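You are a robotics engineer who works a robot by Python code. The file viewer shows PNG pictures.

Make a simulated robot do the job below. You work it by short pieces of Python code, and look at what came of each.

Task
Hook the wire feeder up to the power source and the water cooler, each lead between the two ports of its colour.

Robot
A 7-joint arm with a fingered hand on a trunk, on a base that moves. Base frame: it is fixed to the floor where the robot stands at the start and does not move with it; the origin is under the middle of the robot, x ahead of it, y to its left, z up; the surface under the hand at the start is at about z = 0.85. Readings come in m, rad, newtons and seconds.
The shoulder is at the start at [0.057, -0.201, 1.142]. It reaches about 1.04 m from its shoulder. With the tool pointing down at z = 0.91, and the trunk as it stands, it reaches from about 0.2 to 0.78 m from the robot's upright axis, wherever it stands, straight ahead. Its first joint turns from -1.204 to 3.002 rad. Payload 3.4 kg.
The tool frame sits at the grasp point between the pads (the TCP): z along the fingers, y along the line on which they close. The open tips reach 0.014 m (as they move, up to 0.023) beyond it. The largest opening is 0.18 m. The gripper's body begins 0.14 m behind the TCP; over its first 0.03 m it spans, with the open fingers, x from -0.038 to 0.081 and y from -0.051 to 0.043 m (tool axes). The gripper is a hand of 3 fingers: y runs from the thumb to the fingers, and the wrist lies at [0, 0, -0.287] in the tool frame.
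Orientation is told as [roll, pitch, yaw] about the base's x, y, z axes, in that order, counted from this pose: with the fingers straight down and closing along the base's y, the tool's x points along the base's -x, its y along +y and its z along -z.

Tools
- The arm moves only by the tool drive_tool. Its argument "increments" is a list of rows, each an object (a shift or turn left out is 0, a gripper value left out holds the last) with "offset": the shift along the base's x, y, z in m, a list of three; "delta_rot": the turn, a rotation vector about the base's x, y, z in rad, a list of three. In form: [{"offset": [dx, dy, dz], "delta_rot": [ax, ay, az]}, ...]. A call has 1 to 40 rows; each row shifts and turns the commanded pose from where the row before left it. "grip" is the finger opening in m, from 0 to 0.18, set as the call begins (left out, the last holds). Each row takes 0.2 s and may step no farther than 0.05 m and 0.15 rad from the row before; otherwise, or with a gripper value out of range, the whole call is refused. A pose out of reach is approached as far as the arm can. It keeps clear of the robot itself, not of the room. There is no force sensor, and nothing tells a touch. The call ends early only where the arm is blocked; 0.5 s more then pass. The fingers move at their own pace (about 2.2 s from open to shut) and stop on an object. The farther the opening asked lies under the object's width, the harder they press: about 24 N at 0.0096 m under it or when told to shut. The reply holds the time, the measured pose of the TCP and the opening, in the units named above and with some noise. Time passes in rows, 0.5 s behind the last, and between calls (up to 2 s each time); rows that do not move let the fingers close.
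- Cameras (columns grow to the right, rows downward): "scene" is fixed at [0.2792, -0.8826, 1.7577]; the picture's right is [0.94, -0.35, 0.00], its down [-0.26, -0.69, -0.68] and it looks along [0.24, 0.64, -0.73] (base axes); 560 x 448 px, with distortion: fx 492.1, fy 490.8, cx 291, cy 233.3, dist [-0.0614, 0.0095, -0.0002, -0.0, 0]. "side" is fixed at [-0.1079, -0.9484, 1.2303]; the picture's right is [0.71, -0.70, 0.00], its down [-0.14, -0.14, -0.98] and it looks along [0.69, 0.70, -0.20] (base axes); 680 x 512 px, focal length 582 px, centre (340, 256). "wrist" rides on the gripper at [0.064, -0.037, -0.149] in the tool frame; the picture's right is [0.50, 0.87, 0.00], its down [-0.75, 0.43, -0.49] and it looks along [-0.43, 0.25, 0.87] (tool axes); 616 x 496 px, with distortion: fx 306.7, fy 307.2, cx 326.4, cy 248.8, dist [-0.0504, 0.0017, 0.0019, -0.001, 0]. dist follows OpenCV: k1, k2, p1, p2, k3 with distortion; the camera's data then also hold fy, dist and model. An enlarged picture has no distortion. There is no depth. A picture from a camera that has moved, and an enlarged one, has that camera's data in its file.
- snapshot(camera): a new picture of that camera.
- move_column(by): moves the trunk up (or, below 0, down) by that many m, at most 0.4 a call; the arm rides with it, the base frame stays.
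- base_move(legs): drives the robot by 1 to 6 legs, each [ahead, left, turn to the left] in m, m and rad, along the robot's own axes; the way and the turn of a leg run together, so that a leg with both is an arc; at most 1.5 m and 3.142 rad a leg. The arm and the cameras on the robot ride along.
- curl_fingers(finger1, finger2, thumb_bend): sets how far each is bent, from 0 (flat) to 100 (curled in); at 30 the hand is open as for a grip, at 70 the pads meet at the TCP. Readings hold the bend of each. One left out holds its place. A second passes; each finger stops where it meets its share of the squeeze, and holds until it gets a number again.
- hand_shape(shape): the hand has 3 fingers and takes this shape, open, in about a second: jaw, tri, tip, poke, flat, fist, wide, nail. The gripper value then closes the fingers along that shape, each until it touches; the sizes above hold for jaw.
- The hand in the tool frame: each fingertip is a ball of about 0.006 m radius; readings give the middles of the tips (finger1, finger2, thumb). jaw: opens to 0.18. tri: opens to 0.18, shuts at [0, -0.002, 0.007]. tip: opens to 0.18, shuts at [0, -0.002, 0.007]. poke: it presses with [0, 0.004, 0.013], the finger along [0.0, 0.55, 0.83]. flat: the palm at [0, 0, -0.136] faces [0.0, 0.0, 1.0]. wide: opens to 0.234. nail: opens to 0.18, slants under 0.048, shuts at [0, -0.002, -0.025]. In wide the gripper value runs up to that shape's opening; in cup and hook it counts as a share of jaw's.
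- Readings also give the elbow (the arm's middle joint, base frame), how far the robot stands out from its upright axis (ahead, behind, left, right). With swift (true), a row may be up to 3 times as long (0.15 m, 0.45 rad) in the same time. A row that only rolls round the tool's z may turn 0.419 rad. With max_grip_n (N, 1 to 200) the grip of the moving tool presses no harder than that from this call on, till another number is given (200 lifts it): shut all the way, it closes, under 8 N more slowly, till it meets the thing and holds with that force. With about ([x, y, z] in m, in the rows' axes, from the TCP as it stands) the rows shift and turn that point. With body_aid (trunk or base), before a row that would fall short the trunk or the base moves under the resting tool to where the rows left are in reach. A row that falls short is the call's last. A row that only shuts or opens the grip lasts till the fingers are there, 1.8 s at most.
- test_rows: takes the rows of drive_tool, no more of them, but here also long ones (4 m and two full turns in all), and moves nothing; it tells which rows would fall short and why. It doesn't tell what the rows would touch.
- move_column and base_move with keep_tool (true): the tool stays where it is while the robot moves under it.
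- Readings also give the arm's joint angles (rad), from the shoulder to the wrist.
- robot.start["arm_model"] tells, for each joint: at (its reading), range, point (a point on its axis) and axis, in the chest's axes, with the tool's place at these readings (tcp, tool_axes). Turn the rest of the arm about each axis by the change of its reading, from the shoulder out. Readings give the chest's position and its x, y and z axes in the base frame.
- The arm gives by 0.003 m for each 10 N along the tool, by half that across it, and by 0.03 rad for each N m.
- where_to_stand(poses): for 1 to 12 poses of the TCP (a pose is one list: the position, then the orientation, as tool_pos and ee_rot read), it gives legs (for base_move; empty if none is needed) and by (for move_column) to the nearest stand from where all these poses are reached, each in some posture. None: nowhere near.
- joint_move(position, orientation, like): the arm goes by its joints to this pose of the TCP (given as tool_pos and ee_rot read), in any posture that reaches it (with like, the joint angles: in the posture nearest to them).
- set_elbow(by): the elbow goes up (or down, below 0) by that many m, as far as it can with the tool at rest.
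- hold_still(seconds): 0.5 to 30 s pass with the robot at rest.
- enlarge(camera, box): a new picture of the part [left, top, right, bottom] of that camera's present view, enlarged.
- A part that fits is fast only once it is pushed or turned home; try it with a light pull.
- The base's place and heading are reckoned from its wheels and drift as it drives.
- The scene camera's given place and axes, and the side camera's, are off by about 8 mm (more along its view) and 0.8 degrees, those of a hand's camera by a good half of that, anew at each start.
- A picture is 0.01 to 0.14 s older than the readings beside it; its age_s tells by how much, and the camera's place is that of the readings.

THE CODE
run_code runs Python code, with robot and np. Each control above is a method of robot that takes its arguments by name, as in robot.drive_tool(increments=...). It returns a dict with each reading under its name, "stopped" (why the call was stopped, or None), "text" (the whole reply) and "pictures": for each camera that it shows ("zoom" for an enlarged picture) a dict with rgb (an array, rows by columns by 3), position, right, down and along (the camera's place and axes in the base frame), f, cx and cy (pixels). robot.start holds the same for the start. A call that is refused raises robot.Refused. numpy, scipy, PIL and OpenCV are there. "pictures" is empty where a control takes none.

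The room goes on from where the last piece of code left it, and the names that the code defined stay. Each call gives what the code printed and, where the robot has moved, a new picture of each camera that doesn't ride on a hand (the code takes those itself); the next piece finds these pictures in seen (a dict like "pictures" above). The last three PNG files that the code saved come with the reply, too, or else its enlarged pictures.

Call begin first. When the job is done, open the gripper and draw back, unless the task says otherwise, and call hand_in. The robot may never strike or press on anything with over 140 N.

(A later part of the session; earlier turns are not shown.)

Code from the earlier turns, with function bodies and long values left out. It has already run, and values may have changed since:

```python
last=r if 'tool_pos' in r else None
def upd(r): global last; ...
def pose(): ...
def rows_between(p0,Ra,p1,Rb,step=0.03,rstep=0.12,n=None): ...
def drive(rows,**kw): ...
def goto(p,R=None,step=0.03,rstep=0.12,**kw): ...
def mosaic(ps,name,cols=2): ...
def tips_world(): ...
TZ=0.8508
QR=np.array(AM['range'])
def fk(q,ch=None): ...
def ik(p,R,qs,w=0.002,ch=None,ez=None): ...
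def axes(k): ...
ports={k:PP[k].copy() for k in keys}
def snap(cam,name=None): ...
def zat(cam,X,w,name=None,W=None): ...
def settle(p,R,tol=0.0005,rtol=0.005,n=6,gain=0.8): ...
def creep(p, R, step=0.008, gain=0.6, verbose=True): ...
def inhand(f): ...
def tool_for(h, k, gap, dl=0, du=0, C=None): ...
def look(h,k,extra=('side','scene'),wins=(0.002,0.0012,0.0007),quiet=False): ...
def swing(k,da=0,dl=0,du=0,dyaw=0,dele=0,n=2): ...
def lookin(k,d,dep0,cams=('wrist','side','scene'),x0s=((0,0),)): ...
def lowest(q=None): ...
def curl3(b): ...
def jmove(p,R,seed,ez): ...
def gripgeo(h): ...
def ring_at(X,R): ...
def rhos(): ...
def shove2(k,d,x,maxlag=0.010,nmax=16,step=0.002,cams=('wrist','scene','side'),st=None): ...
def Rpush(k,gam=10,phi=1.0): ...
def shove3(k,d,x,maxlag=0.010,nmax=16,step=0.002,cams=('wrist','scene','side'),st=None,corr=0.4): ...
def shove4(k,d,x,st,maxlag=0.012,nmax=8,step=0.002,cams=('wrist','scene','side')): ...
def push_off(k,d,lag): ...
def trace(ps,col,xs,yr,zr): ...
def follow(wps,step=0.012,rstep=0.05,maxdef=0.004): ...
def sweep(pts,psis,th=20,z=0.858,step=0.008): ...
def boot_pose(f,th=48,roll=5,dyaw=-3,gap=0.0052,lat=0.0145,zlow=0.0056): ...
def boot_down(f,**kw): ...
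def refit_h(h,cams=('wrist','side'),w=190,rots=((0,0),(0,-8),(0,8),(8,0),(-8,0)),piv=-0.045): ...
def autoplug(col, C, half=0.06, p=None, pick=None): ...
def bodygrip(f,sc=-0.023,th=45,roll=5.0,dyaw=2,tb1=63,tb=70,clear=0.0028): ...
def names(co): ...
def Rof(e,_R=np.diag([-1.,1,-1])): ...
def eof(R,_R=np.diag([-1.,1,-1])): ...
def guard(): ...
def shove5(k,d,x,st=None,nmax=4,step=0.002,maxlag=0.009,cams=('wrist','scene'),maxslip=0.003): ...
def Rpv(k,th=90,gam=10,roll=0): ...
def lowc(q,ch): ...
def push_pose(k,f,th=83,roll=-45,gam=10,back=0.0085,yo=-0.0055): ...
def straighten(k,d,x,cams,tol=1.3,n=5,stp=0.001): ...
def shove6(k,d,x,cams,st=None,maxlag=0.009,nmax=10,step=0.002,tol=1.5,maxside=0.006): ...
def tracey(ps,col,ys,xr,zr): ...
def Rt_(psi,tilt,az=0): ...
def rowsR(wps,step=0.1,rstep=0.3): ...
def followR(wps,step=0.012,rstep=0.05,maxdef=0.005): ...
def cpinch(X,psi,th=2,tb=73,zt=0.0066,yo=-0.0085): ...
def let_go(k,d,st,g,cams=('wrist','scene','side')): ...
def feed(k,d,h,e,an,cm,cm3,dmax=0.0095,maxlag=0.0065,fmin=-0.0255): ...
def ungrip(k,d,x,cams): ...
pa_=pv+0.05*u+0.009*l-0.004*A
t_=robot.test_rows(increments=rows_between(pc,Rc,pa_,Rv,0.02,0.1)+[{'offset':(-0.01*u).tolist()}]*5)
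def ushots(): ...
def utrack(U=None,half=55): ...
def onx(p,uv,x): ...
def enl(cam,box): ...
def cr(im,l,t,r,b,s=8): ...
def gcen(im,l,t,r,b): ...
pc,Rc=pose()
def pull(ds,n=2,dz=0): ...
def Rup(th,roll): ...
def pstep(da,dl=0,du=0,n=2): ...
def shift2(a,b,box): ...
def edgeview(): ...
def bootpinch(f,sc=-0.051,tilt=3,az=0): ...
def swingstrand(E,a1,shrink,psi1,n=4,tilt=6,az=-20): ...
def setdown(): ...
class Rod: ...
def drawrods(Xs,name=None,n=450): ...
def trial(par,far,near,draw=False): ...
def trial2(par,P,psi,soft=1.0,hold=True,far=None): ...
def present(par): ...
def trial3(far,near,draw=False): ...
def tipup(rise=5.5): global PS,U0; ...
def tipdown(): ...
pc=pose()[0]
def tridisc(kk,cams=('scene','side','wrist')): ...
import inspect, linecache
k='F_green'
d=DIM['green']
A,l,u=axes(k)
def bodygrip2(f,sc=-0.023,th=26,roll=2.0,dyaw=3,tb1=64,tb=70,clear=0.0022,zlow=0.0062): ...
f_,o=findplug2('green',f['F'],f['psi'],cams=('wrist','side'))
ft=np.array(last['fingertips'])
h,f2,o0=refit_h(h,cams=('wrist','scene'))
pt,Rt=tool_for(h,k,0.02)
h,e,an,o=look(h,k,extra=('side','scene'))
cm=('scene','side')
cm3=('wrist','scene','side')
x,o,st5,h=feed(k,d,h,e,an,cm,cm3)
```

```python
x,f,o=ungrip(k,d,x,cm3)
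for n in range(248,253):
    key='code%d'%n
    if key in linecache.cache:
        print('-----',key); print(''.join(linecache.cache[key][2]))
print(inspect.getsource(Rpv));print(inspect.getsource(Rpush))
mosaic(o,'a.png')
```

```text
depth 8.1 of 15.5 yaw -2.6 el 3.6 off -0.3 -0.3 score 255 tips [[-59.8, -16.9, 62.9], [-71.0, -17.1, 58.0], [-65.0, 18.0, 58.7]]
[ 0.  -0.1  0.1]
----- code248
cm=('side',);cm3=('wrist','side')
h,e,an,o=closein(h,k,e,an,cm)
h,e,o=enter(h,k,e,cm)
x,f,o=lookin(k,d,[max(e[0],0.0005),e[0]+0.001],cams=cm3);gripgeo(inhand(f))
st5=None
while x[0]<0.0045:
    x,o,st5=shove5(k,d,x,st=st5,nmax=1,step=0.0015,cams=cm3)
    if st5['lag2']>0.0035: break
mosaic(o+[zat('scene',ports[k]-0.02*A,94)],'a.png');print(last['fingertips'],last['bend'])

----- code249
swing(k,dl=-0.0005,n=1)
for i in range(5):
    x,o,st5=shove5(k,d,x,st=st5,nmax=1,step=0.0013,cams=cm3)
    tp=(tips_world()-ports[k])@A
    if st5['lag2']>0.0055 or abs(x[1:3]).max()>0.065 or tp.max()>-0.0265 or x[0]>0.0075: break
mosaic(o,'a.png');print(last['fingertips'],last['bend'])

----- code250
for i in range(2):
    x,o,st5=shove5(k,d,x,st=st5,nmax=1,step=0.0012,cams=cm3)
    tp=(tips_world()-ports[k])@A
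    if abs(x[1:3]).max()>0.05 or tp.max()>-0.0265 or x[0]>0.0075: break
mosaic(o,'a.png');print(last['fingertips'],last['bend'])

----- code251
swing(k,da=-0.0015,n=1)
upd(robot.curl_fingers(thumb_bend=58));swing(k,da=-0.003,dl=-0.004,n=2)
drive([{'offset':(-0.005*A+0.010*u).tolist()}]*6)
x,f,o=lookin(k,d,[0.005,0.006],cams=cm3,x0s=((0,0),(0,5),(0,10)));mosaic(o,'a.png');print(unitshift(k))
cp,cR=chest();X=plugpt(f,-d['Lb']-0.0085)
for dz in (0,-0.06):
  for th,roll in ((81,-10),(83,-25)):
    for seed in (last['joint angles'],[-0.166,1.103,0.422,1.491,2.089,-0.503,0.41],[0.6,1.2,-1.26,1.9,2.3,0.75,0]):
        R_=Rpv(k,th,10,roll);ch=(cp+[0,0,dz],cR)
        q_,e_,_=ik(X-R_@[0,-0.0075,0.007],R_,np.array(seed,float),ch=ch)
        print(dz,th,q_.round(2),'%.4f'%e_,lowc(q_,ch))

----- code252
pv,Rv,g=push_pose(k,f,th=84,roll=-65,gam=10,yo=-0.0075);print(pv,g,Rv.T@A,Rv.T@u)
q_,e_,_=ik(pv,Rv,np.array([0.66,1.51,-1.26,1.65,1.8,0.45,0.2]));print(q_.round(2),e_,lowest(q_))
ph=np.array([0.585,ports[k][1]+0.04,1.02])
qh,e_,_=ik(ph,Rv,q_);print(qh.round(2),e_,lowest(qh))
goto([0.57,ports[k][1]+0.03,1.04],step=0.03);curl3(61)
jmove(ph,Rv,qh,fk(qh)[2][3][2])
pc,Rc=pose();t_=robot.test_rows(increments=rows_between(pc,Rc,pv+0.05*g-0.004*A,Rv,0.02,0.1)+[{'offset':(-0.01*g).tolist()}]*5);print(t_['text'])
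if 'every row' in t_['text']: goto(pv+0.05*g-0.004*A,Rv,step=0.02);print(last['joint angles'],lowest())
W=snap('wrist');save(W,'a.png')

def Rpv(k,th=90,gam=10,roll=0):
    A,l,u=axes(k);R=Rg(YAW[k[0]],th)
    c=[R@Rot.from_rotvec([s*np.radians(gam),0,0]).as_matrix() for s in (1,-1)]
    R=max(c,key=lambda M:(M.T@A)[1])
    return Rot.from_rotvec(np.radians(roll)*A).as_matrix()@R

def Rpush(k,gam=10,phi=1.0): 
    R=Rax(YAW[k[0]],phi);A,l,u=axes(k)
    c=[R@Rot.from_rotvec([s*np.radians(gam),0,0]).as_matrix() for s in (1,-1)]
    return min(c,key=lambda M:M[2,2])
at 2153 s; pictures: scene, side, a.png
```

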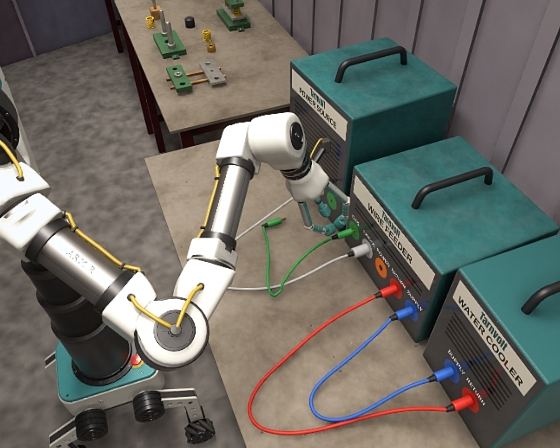

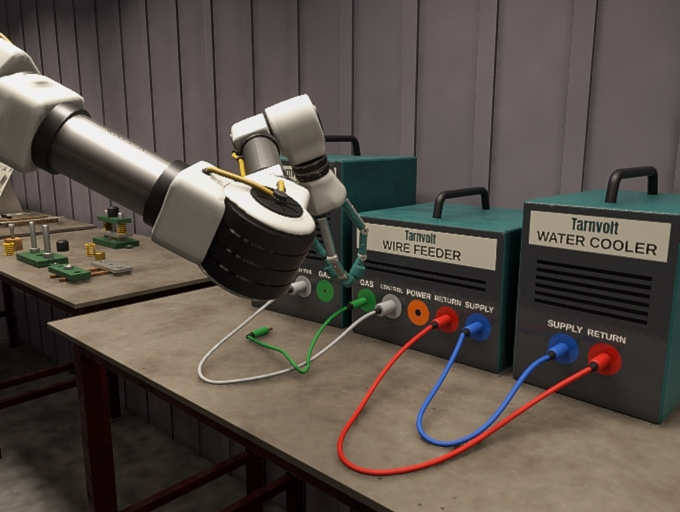

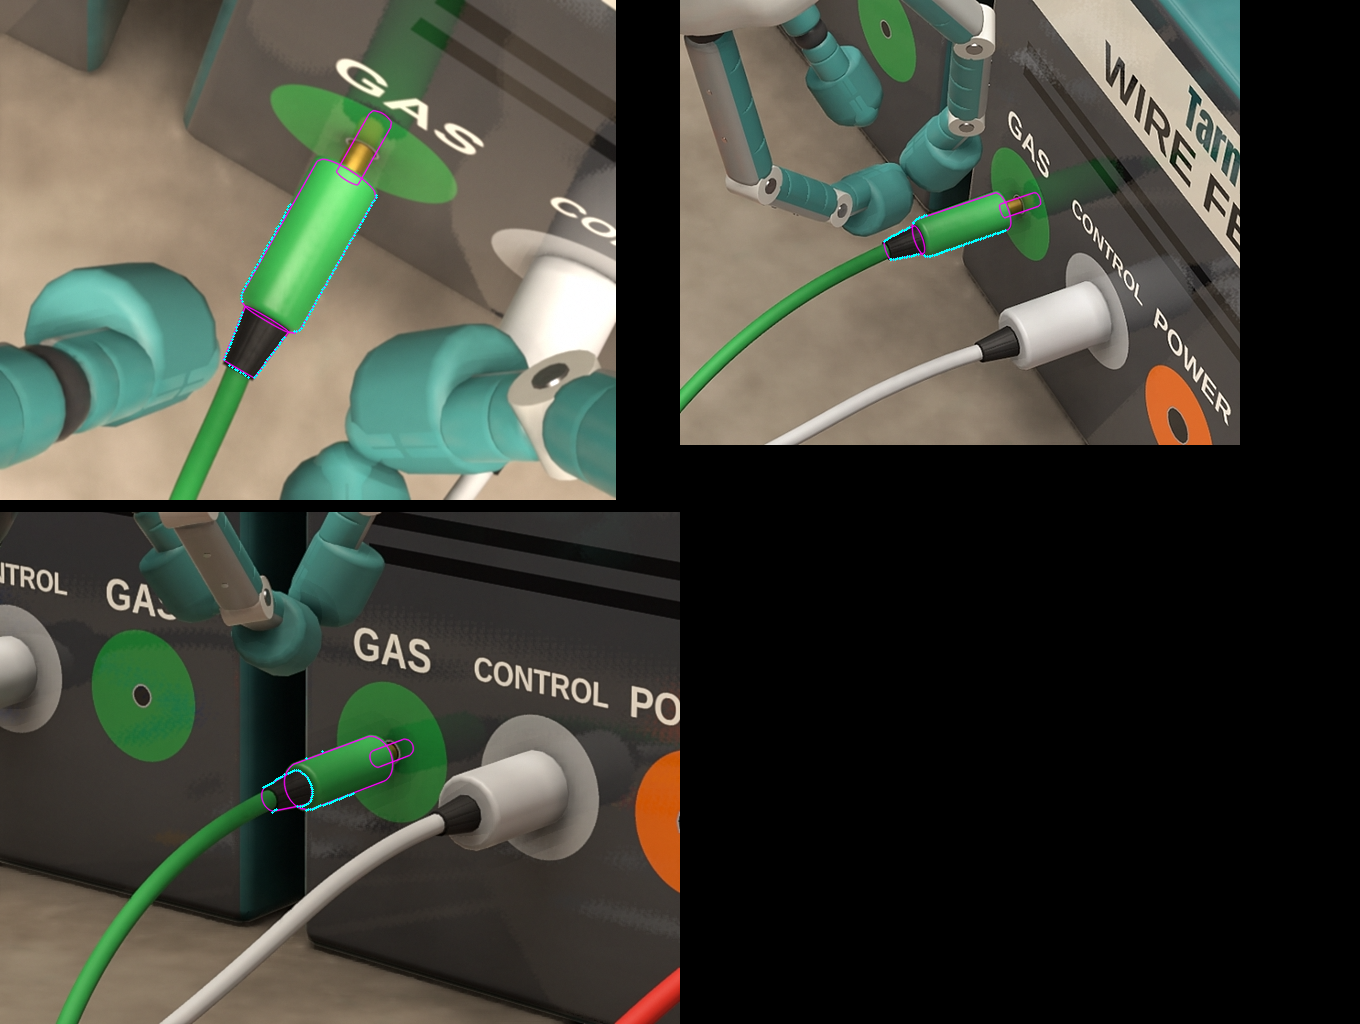

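```python
pv,Rv,g=push_pose(k,f,th=84,roll=-63,gam=10,yo=-0.007,back=0.0095);pv=pv+0.0015*u
for seed in ([0.6,1.3,-1.2,1.85,2.2,0.5,-0.2],[0.9,1.1,-1.5,2.0,2.4,0.8,-0.1]):
    q_,e_,_=ik(pv,Rv,np.array(seed));print(q_.round(2),e_,lowest(q_))
ph=np.array([0.585,ports[k][1]+0.03,1.02])
qh,e_,_=ik(ph,Rv,q_);print(qh.round(2),e_,lowest(qh))
goto([0.57,ports[k][1]+0.01,1.04],step=0.03);curl3(61)
jmove(ph,Rv,qh,fk(qh)[2][3][2])
pa_=pv+0.05*g-0.004*A
pc,Rc=pose();t_=robot.test_rows(increments=rows_between(pc,Rc,pa_,Rv,0.02,0.1)+[{'offset':(-0.01*g).tolist()}]*5);print(t_['text'])
if 'every row' in t_['text']: goto(pa_,Rv,step=0.02);print(last['joint angles'],lowest())
mosaic([snap('wrist'),zat('side',ports[k]-0.08*A,200)],'a.png')
```

```text
[ 0.72  1.02 -1.32  2.11  2.63  1.02 -0.99] 3.454987573769936e-05 {'elbow': 0.195, 'wrist': 0.069, 'fore': 0.148}
[ 0.99  1.01 -1.64  2.11  2.64  1.12 -0.84] 2.3371067945558702e-05 {'elbow': 0.232, 'wrist': 0.069, 'fore': 0.146}
[ 1.09  1.06 -1.59  2.37  2.82  1.28 -1.01] 1.0629582197825027e-05 {'elbow': 0.259, 'wrist': 0.157, 'fore': 0.237}
at [ 0.5695 -0.2007  1.0404] err [-0.0005  0.0017  0.0004] rot err 0.003 open 0.02
jmove to [ 1.09  1.06 -1.59  2.37  2.82  1.28 -1.01] ik 0.0000 clear table 0.119 faces 0.078
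Traceback (most recent call last):
  File "code349", line 7, in <module>
    jmove(ph,Rv,qh,fk(qh)[2][3][2])
    ~~~~~^^^^^^^^^^^^^^^^^^^^^^^^^^
  File "code55", line 12, in jmove
    assert e<0.004 and mz>0.05 and mx>0.08
           ^^^^^^^^^^^^^^^^^^^^^^^^^^^^^^^
AssertionError
at 2156 s; pictures: scene, side
```

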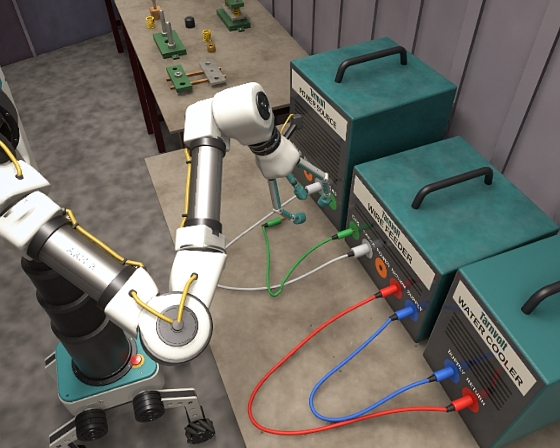

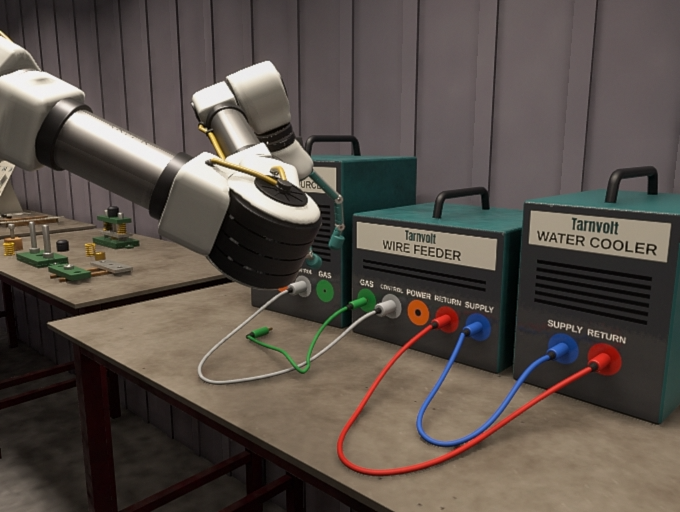

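```python
print(QR)
q_,e_,_=ik(pv,Rv,np.array([0.8,1.1,-1.4,2.0,2.4,0.8,-0.5]));print(q_.round(2),e_,lowest(q_))
ph=np.array([0.57,ports[k][1]+0.03,1.02])
qh,e_,_=ik(ph,Rv,q_);print(qh.round(2),e_,lowest(qh))
goto([0.55,ports[k][1]+0.01,1.04],step=0.03)
jmove(ph,Rv,qh,fk(qh)[2][3][2])
pa_=pv+0.05*g-0.004*A
pc,Rc=pose();t_=robot.test_rows(increments=rows_between(pc,Rc,pa_,Rv,0.02,0.1)+[{'offset':(-0.01*g).tolist()}]*5);print(t_['text'])
if 'every row' in t_['text']: goto(pa_,Rv,step=0.02);print(last['joint angles'],lowest())
mosaic([snap('wrist'),zat('side',ports[k]-0.08*A,200)],'a.png')
```

```text
[[-1.1519  2.9671]
 [-0.4014  2.5656]
 [-2.5656  2.5656]
 [ 0.0349  2.5133]
 [-2.8623  2.8623]
 [-2.0071  2.0071]
 [-3.002   3.002 ]]
[ 0.84  1.02 -1.47  2.11  2.63  1.07 -0.92] 1.723525308609749e-05 {'elbow': 0.212, 'wrist': 0.069, 'fore': 0.147}
[ 0.91  1.08 -1.43  2.41  2.8   1.27 -1.08] 1.0992104521190106e-05 {'elbow': 0.237, 'wrist': 0.157, 'fore': 0.237}
at [ 0.5506 -0.2023  1.0402] err [0.0006 0.0001 0.0002] rot err 0.000 open 0.0309
jmove to [ 0.91  1.08 -1.43  2.41  2.79  1.27 -1.08] ik 0.0000 clear table 0.119 faces 0.094
[0.5699, -0.1825, 1.0204] [0.859, 1.079, -1.365, 2.419, 2.796, 1.274, -1.115] [0.1849, -0.5247, 1.1772]
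every row is in reach
fingertips at the last pose, as now bent (base frame): [[0.633, -0.202, 0.952], [0.631, -0.243, 0.931], [0.625, -0.204, 0.906]]
at [ 0.6219 -0.1773  0.9644] err [0.0014 0.0009 0.0013] rot err 0.006 open 0.0309
[0.84, 0.974, -1.405, 2.19, 2.702, 1.157, -1.042] {'elbow': 0.203, 'wrist': 0.1, 'fore': 0.18}
at 2163 s; pictures: scene, side, a.png
```

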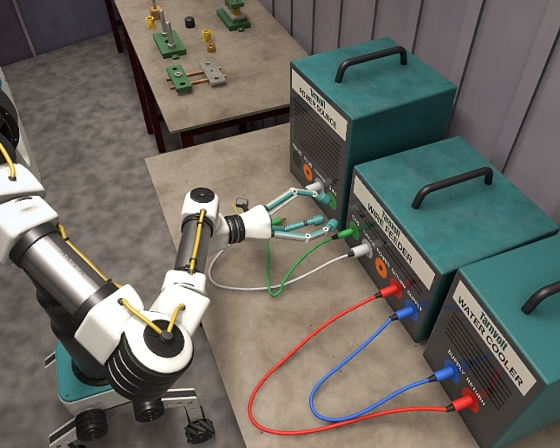

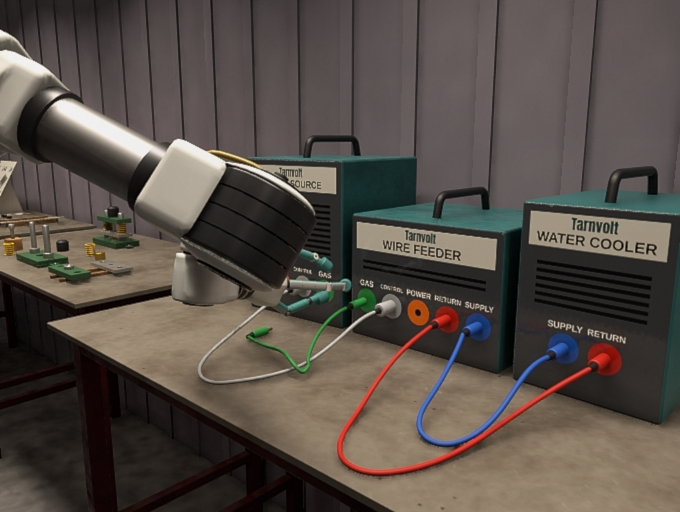

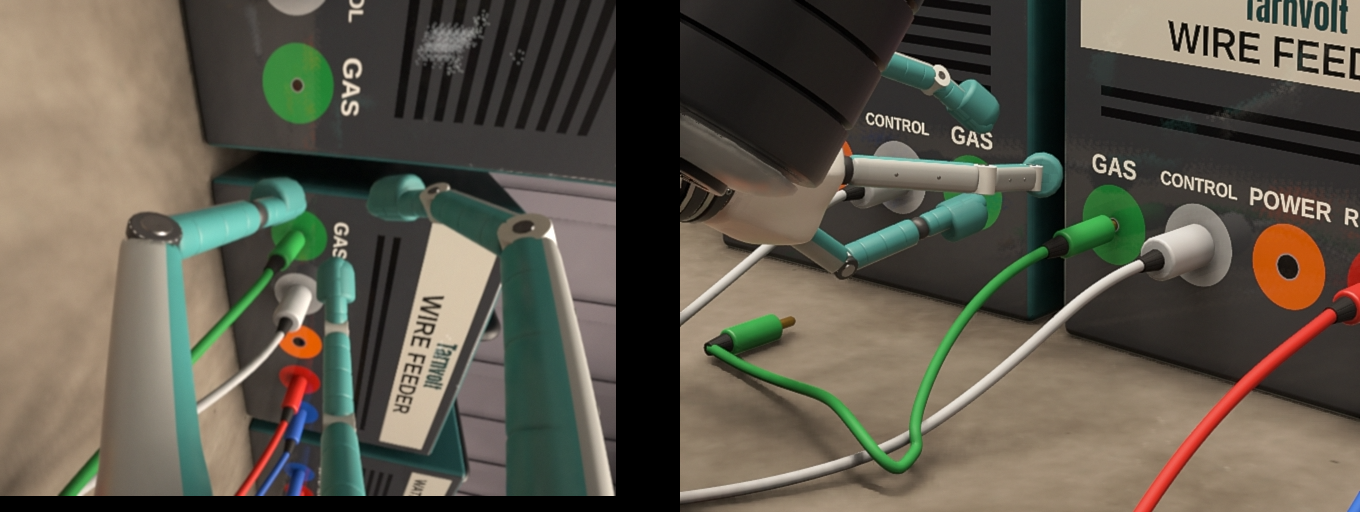

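```python
ok=creep(pv-0.002*A+0.012*g,Rv,step=0.01,verbose=False)
ok=creep(pv-0.001*A,Rv,step=0.005,verbose=False)
settle(pv,Rv,tol=0.0008,n=2,gain=0.6)
x,f,o0=lookin(k,d,[0.0081],cams=cm3,x0s=((-2,3),(0,0)));gripgeo(inhand(f));print(last['joint angles'],lowest())
upd(robot.curl_fingers(finger1=66,finger2=66))
x,f,o1=lookin(k,d,[0.0081],cams=cm3,x0s=((-2,3),(0,0)));gripgeo(inhand(f));print(last['fingertips'],last['bend'])
mosaic(o0[:1]+o1,'a.png')
```

```text
settled 1 err mm [-0.7  0.5 -0.4] rot [0.005 0.002 0.001]
depth 7.7 of 15.5 yaw -2.5 el 3.5 off -0.4 -0.1 score 146 tips [[-45.9, 12.4, 26.1], [-51.4, -28.0, 5.4], [-54.5, 11.3, -19.0]]
  tips in plug frame [[-36.9, 10.8, 28.9], [-41.9, -29.9, 8.5], [-48.2, 9.2, -15.5]] angles [ 70.  16. -59.] dist [30.9 31.1 18. ]
[0.794, 1.023, -1.41, 2.115, 2.627, 1.063, -0.951] {'elbow': 0.205, 'wrist': 0.069, 'fore': 0.148}
depth 8.7 of 15.5 yaw -2.7 el 3.2 off -0.2 -0.5 score 130 tips [[-48.5, 6.2, 17.5], [-50.7, -16.8, 4.5], [-54.7, 11.2, -19.2]]
  tips in plug frame [[-40.9, 4.0, 20.7], [-42.7, -19.0, 7.8], [-49.3, 8.8, -15.5]] angles [ 79.  22. -61.] dist [21.1 20.5 17.8]
[[0.0133, 0.0084, 0.0067], [-0.0131, 0.0073, 0.0075], [0.0007, -0.0269, 0.0079]] [66.0, 66.0, 61.0]
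at 2171 s; pictures: scene, side, a.png
```

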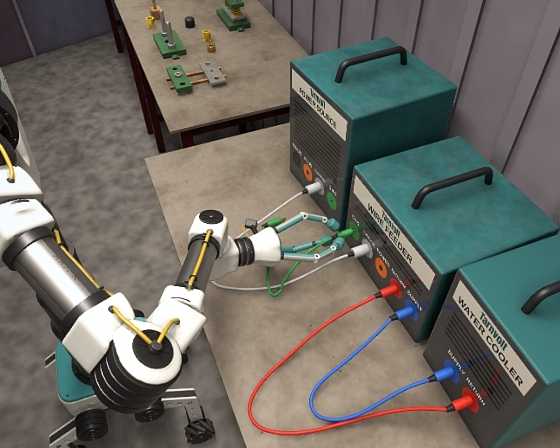

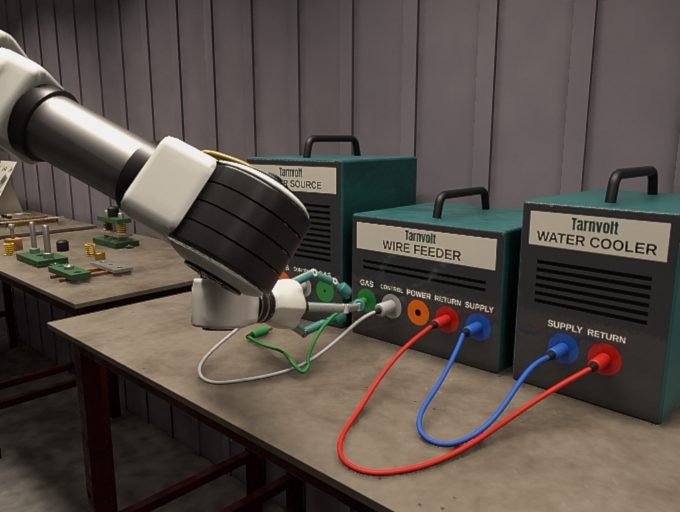

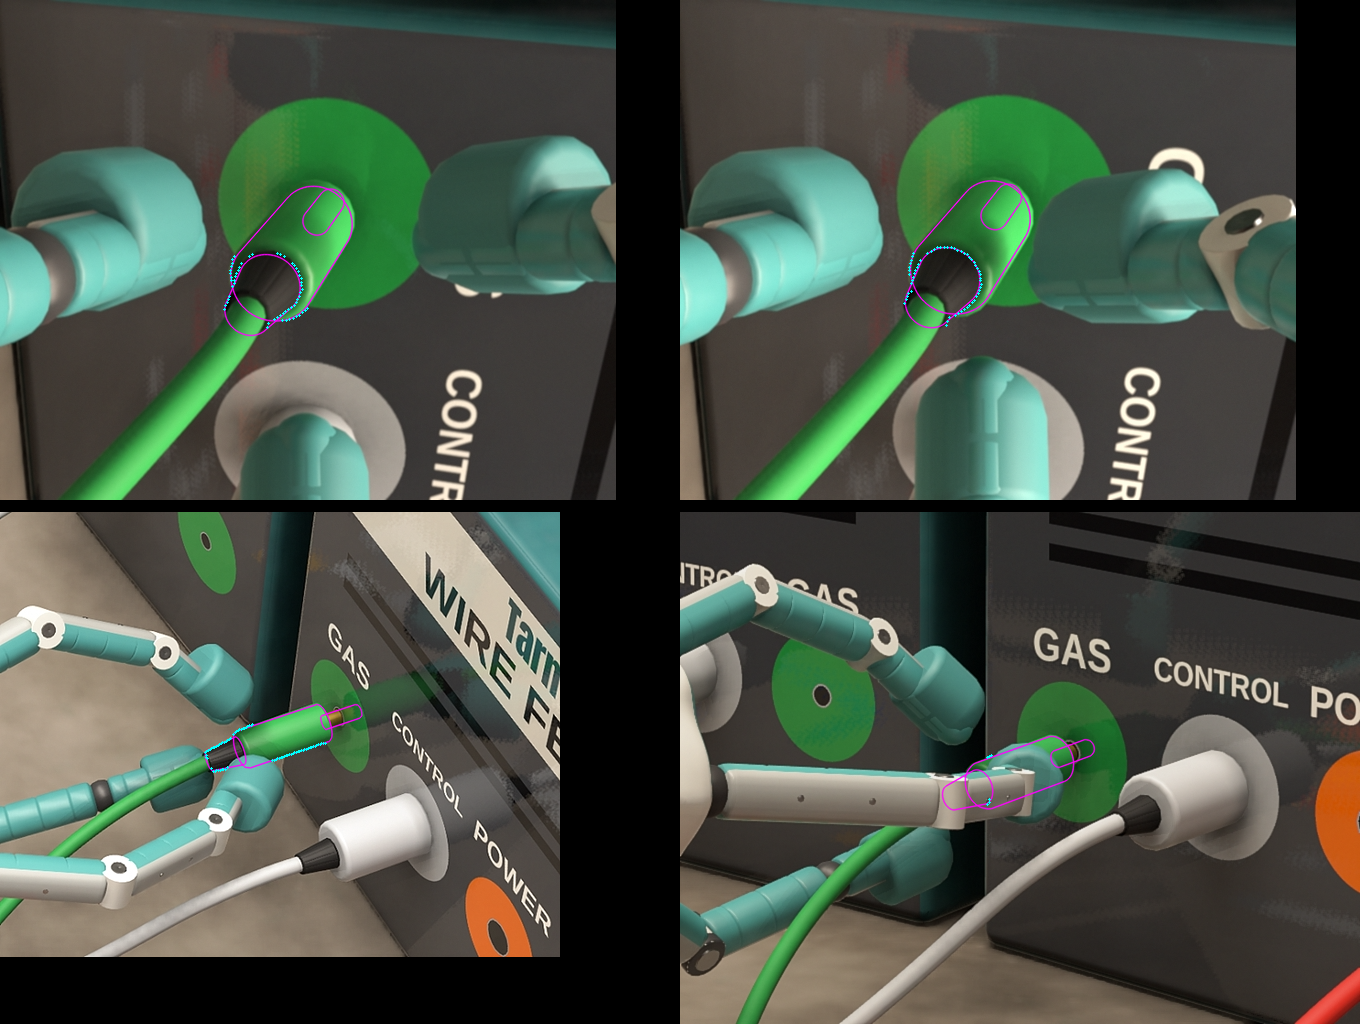

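```python
upd(robot.curl_fingers(finger1=70,finger2=70))
upd(robot.curl_fingers(thumb_bend=66));upd(robot.curl_fingers(thumb_bend=71))
x,f,o1=lookin(k,d,[0.0081],cams=cm3,x0s=((-1,1),(0,0)));gripgeo(inhand(f));print(last['fingertips'],last['bend'])
x,o,st=shove6(k,d,x,cm3,nmax=5,maxside=0.004)
mosaic(o1[:1]+o,'a.png')
```

```text
depth 8.6 of 15.5 yaw -1.7 el 4.4 off -0.2 -0.2 score 82 tips [[-52.2, 2.7, 9.6], [-51.2, -9.5, 4.6], [-51.9, 4.8, -5.4]]
  tips in plug frame [[-44.5, 1.4, 13.7], [-43.4, -10.9, 8.6], [-45.3, 3.4, -1.2]] angles [ 84.  38. -20.] dist [13.7 13.9  3.6]
[[0.0057, 0.004, 0.0056], [-0.0073, 0.0055, 0.0078], [0.0009, -0.0099, 0.0089]] [70.0, 69.0, 69.0]
depth 8.9 of 15.5 yaw -2.6 el 4.6 off -0.2 -0.2 score 85 tips [[-50.5, 3.4, 10.8], [-50.8, -9.0, 5.3], [-52.2, 6.0, -6.1]]
  tips in plug frame [[-42.9, 1.3, 15.0], [-43.1, -11.2, 9.4], [-46.1, 3.7, -1.7]] angles [ 85.  40. -25.] dist [15.1 14.6  4.1]
      cmd 0.7 armlag -0.1 total lag 0.4 side [-0.4  1.1] [[6, 4, 7], [-8, 4, 8], [0, -13, 8]]
depth 9.4 of 15.5 yaw -2.7 el 4.0 off -0.2 -0.1 score 86 tips [[-50.3, 3.4, 11.1], [-50.6, -9.1, 5.6], [-52.0, 5.9, -5.8]]
  tips in plug frame [[-43.4, 1.2, 14.8], [-43.5, -11.2, 9.2], [-46.4, 3.7, -2.0]] angles [ 85.  39. -28.] dist [14.8 14.5  4.2]
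      cmd 1.3 armlag 0.3 total lag 0.5 side [-1.   2.2] [[6, 4, 7], [-8, 4, 8], [0, -13, 8]]
depth 5.9 of 15.5 yaw -2.1 el 4.2 off -0.0 -0.0 score 85 tips [[-50.5, 2.4, 13.1], [-50.7, -8.7, 6.6], [-51.7, 4.9, -4.3]]
  tips in plug frame [[-39.9, 0.6, 16.8], [-40.1, -10.5, 10.3], [-42.4, 3.1, -0.5]] angles [88. 44. -9.] dist [16.8 14.7  3.1]
      cmd 2.0 armlag 1.2 total lag 4.7 side [-1.7  3.2] [[6, 4, 7], [-7, 3, 8], [0, -13, 9]]
depth 7.0 of 15.5 yaw -2.5 el 4.0 off -0.1 -0.1 score 95 tips [[-50.1, 2.5, 13.0], [-50.3, -8.6, 6.5], [-51.3, 5.0, -4.4]]
  tips in plug frame [[-40.6, 0.4, 16.6], [-40.8, -10.7, 10.1], [-43.1, 2.9, -0.7]] angles [ 89.  43. -13.] dist [16.6 14.7  2.9]
      cmd 4.0 armlag 2.8 total lag 5.6 side [-1.7  3.2] [[6, 4, 7], [-7, 3, 8], [0, -13, 9]]
depth 8.0 of 15.5 yaw -2.7 el 4.6 off -0.1 -0.2 score 93 tips [[-47.8, 0.3, 11.9], [-49.4, -11.2, 5.5], [-49.0, 2.8, -5.5]]
  tips in plug frame [[-39.2, -1.9, 15.9], [-40.8, -13.4, 9.6], [-41.9, 0.6, -1.4]] angles [ 83.  36. -67.] dist [16.  16.4  1.5]
      cmd 6.0 armlag 2.6 total lag 6.5 side [-1.7  3.2] [[6, 4, 7], [-7, 3, 6], [0, -13, 9]]
at 2178 s; pictures: scene, side, a.png
```

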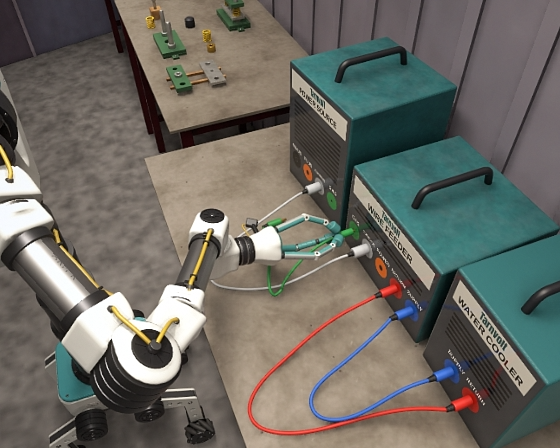

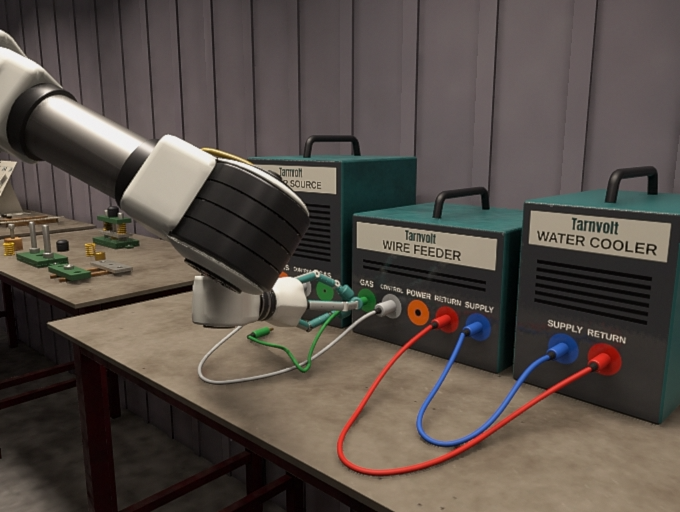

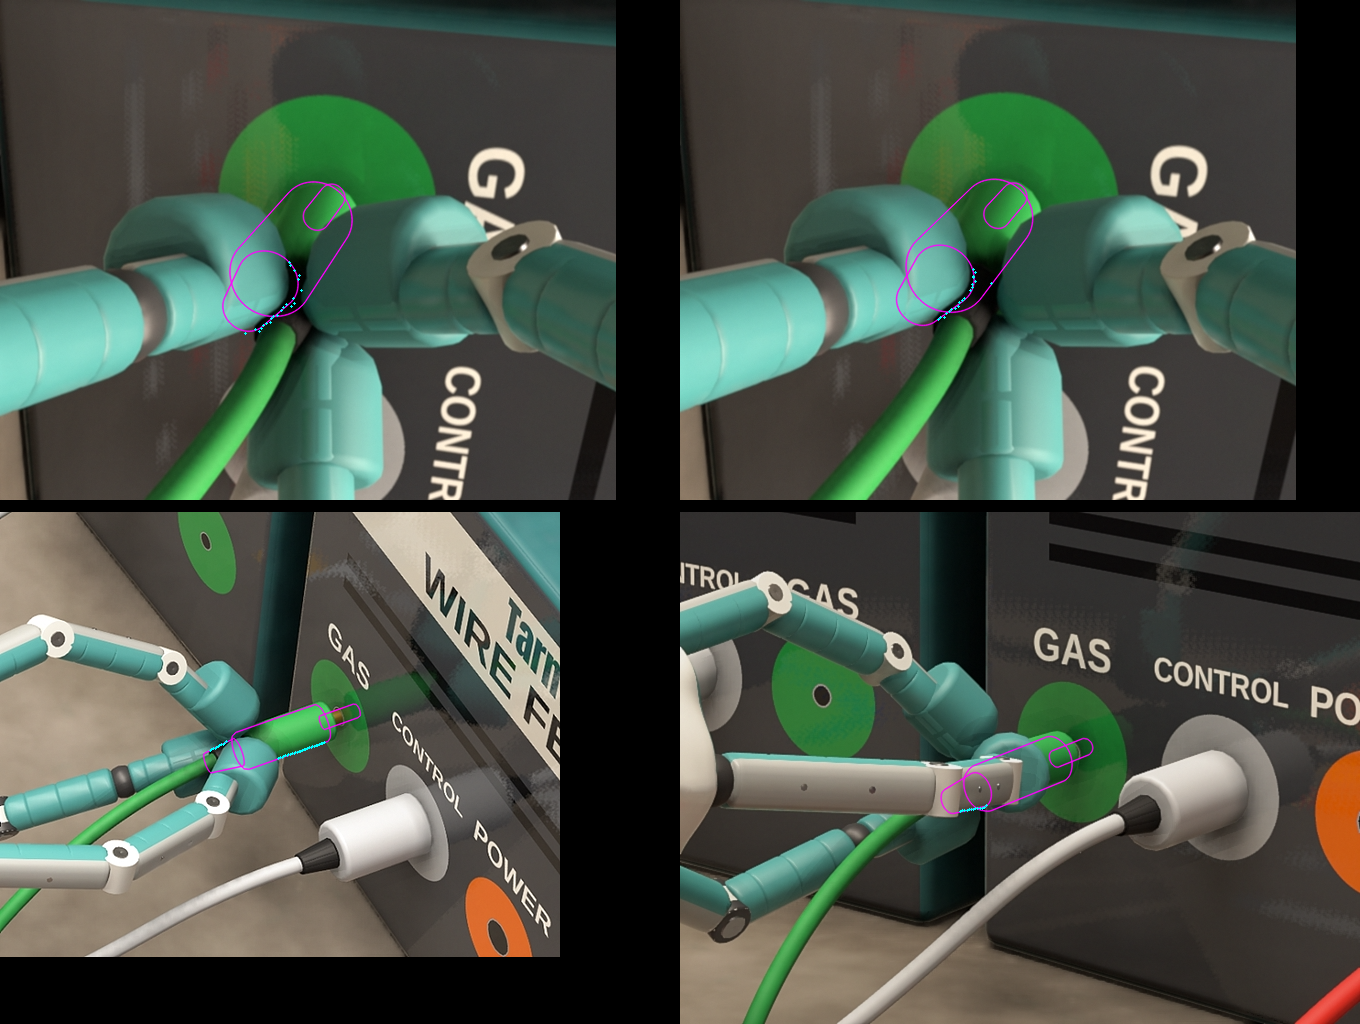

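```python
def ringc(k):
    A,l,u=axes(k);tp=(tips_world()-ports[k])@np.array([A,l,u]).T
    P_=tp[:,1:];M=2*(P_[1:]-P_[0]);b_=(P_[1:]**2).sum(1)-(P_[0]**2).sum()
    c_=np.linalg.solve(M,b_);return c_,np.linalg.norm(P_[0]-c_),tp[:,0]
def zz(k,w=45): 
    A,l,u=axes(k);return zat('scene',ports[k]-0.015*A,w)
def shove7(k,st=None,n=3,step=0.0015,c0=(0,0),maxlag=0.008,gain=0.5):
    A,l,u=axes(k);ims=[]
    if st is None: st=dict(tot=0,p0=pose()[0],side=np.zeros(2))
    for i in range(n):
        c_,r_,a_=ringc(k);v_=-(c_-np.array(c0));m_=np.hypot(*v_)
        v_=v_*gain if m_>0.0007 else v_*0
        if np.hypot(*v_)>0.0012: v_*=0.0012/np.hypot(*v_)
        if np.hypot(*(st['side']+v_))>0.006: v_*=0
        r=swing(k,da=step,dl=v_[0],du=v_[1],n=2);st['tot']+=step;st['side']+=v_
        st['lag']=st['tot']-A@(pose()[0]-st['p0']);c_,r_,a_=ringc(k)
        print('cmd %.1f armlag %.1f'%(st['tot']*1e3,st['lag']*1e3),'side',(st['side']*1e3).round(1),'ring c',(c_*1e3).round(1),'r %.1f'%(r_*1e3),'a',(a_*1e3).round(1),last['bend'])
        ims.append(zz(k))
        if r['stopped'] or st['lag']>maxlag: break
    return st,ims
print(ringc(k))
st['side']=np.array(st['side'])
st,ims=shove7(k,st=st,n=4,step=0.0)
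mosaic([ims[0],ims[-1],zat('wrist',ports[k]-0.03*A,180),zat('side',ports[k]-0.02*A,70)],'a.png')
```

```text
(array([-0.0021,  0.0027]), np.float64(0.009514161315666353), array([-0.0478, -0.0494, -0.049 ]))
cmd 6.0 armlag 2.5 side [-1.   2.2] ring c [-0.6  1.8] r 9.3 a [-47.8 -47.  -47.7] [70.0, 69.0, 69.0]
cmd 6.0 armlag 2.6 side [-0.7  1.3] ring c [-1.   1.5] r 9.4 a [-47.9 -47.4 -47.8] [70.0, 69.0, 69.0]
cmd 6.0 armlag 1.7 side [-0.2  0.5] ring c [-1.2  1.2] r 9.4 a [-47.  -46.5 -46.9] [70.0, 69.0, 69.0]
cmd 6.0 armlag 1.8 side [ 0.4 -0.1] ring c [0.9 0. ] r 9.7 a [-47.1 -46.  -48.5] [70.0, 69.0, 69.0]
at 2182 s; pictures: scene, side, a.png
```

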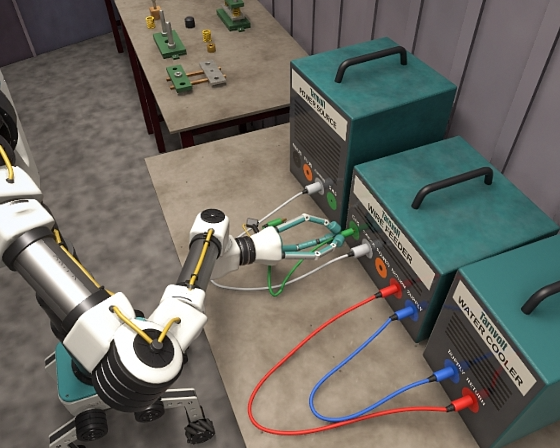

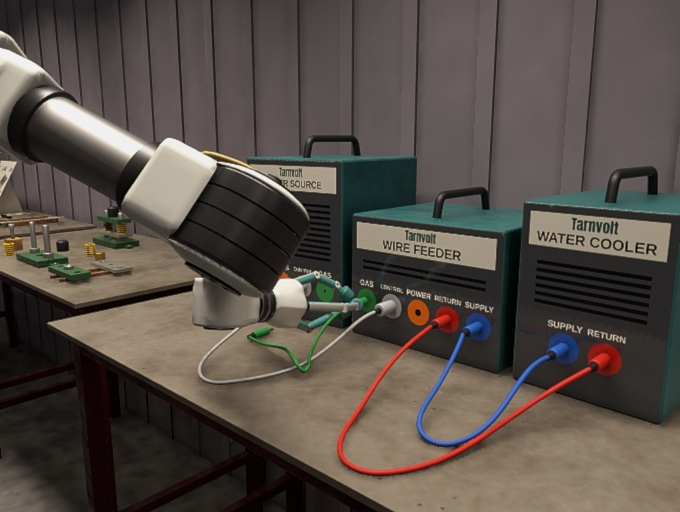

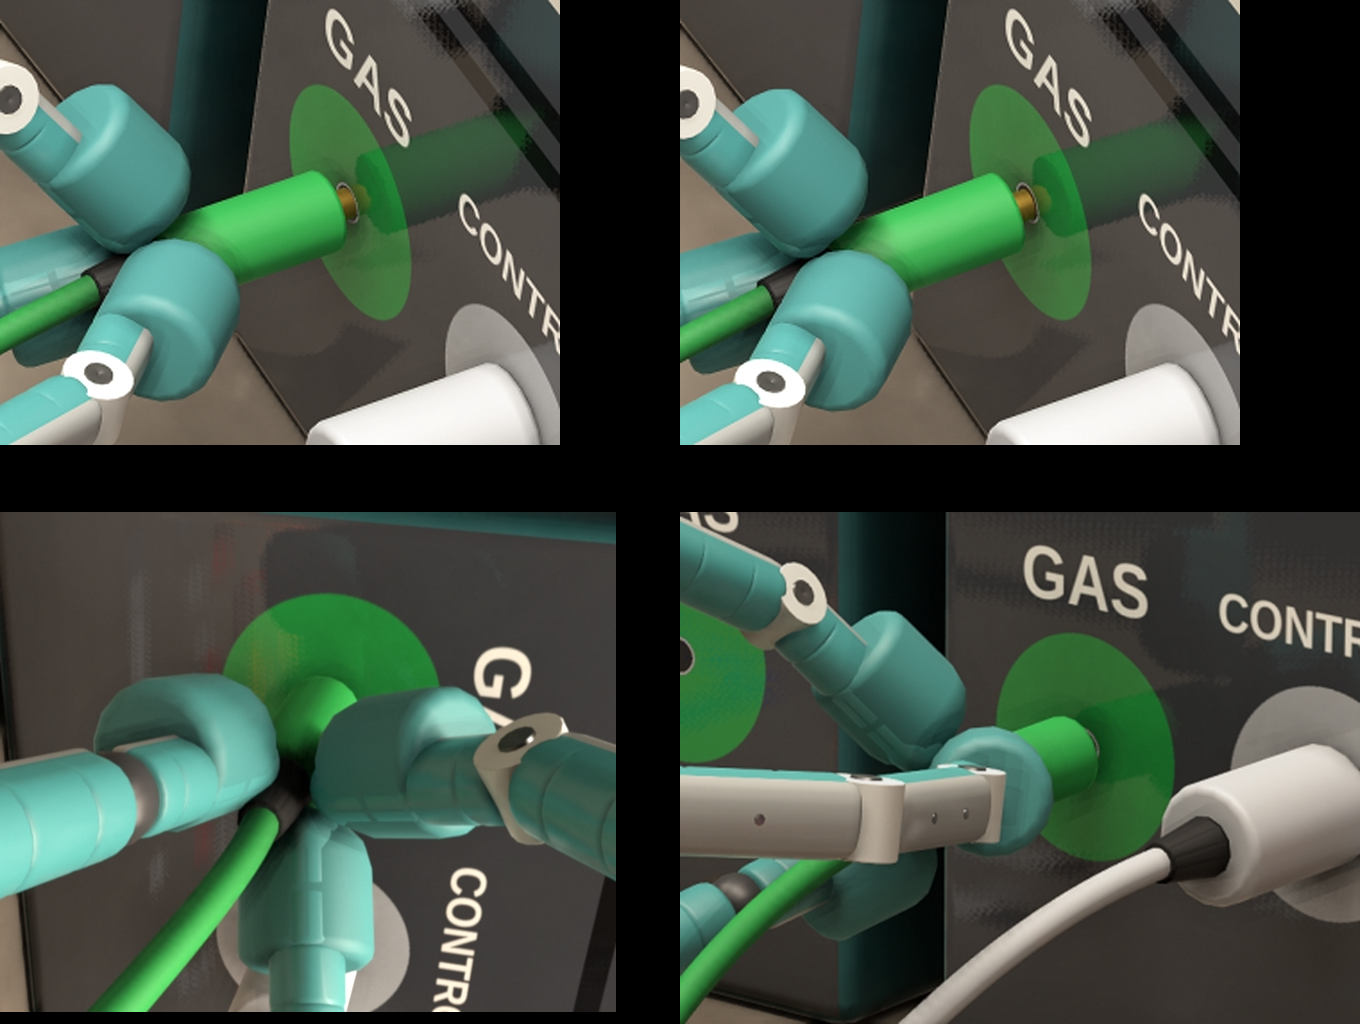

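```python
st,ims=shove7(k,st=st,n=6,step=0.0017,maxlag=0.0075)
mosaic(ims[-4:],'a.png')
```

```text
cmd 7.7 armlag 2.5 side [-0.  -0.1] ring c [-3.8 -0.5] r 9.9 a [-45.4 -46.3 -46.3] [70.0, 69.0, 69.0]
cmd 9.4 armlag 3.0 side [1.2 0.1] ring c [ 0.1 -1.5] r 9.0 a [-44.7 -43.8 -46. ] [70.0, 69.0, 69.0]
cmd 11.1 armlag 4.5 side [1.1 0.8] ring c [-0.4 -1.5] r 9.3 a [-44.5 -44.6 -45.8] [70.0, 69.0, 69.0]
cmd 12.8 armlag 5.2 side [1.3 1.5] ring c [ 0.1 -0.7] r 9.9 a [-44.5 -44.1 -45.5] [70.0, 69.0, 69.0]
cmd 14.5 armlag 6.6 side [1.3 1.9] ring c [0.6 1.6] r 9.7 a [-43.8 -43.6 -45. ] [70.0, 68.0, 69.0]
cmd 16.2 armlag 7.3 side [1.  1.1] ring c [-0.2 -0.2] r 9.7 a [-41.3 -41.1 -44. ] [69.0, 69.0, 69.0]
at 2186 s; pictures: scene, side, a.png
```

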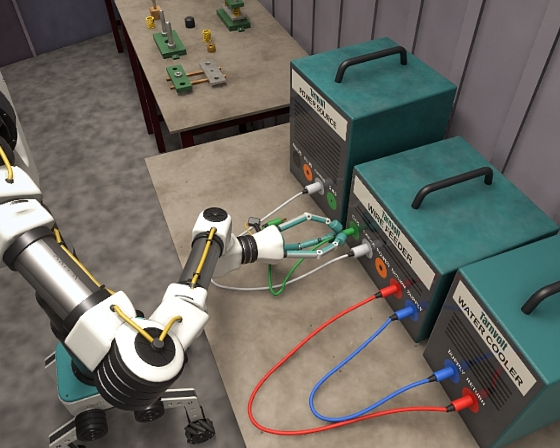

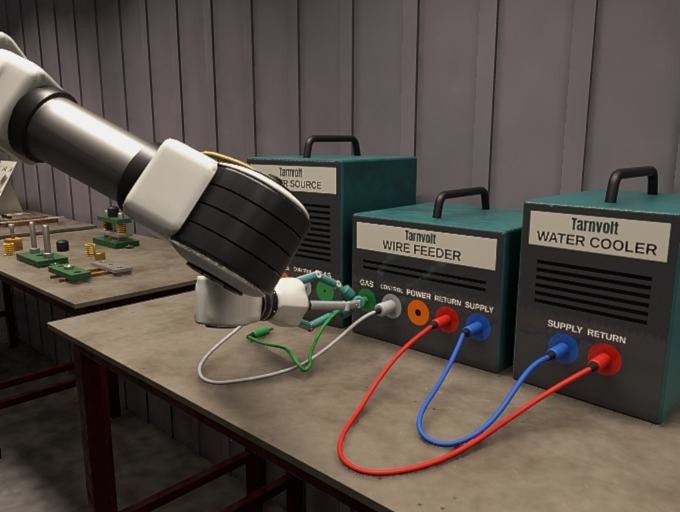

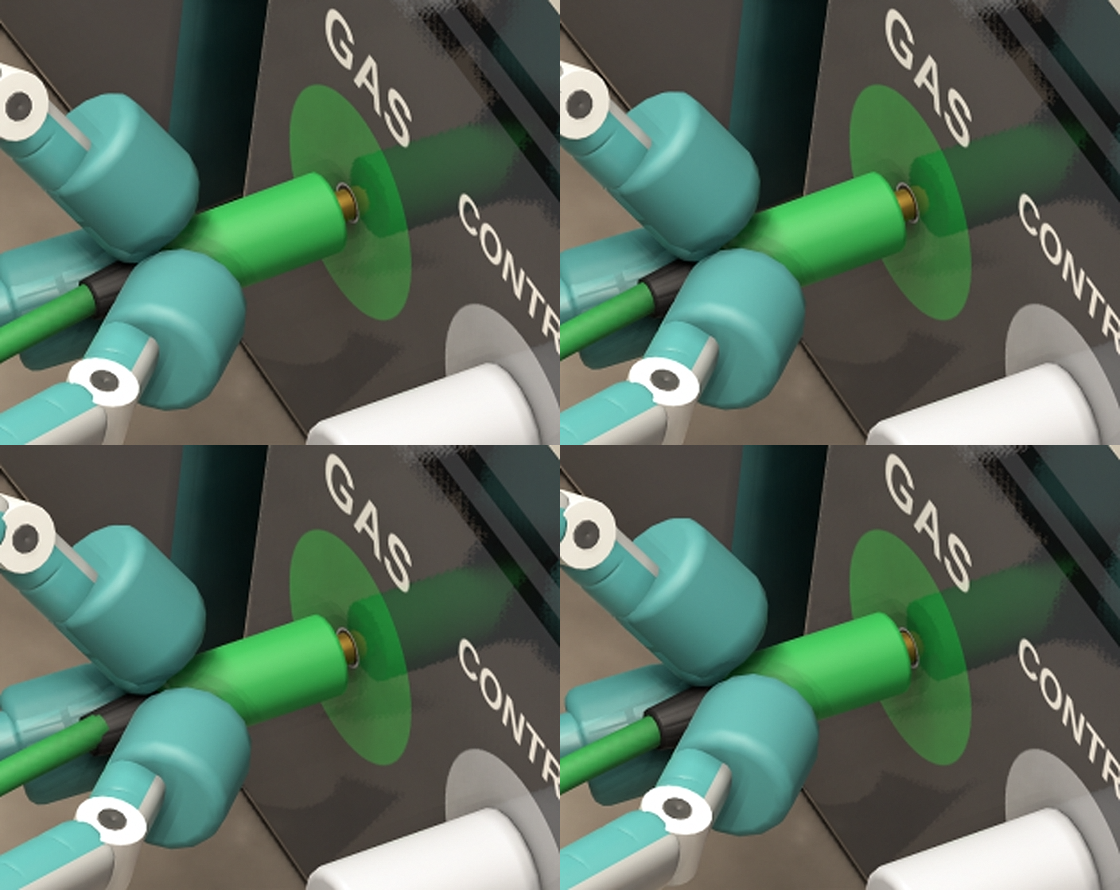

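```python
st,ims=shove7(k,st=st,n=2,step=0.0015,maxlag=0.0105)
mosaic(ims[-2:]+[zat('wrist',ports[k]-0.03*A,180)],'a.png')
```

```text
cmd 17.7 armlag 4.9 side [1.  1.1] ring c [-1.   1.6] r 9.9 a [-37.1 -37.6 -40. ] [69.0, 69.0, 69.0]
cmd 19.2 armlag 6.1 side [1.5 0.4] ring c [-1.   1.4] r 9.9 a [-36.8 -37.3 -39.7] [69.0, 69.0, 69.0]
at 2188 s; pictures: scene, side, a.png
```

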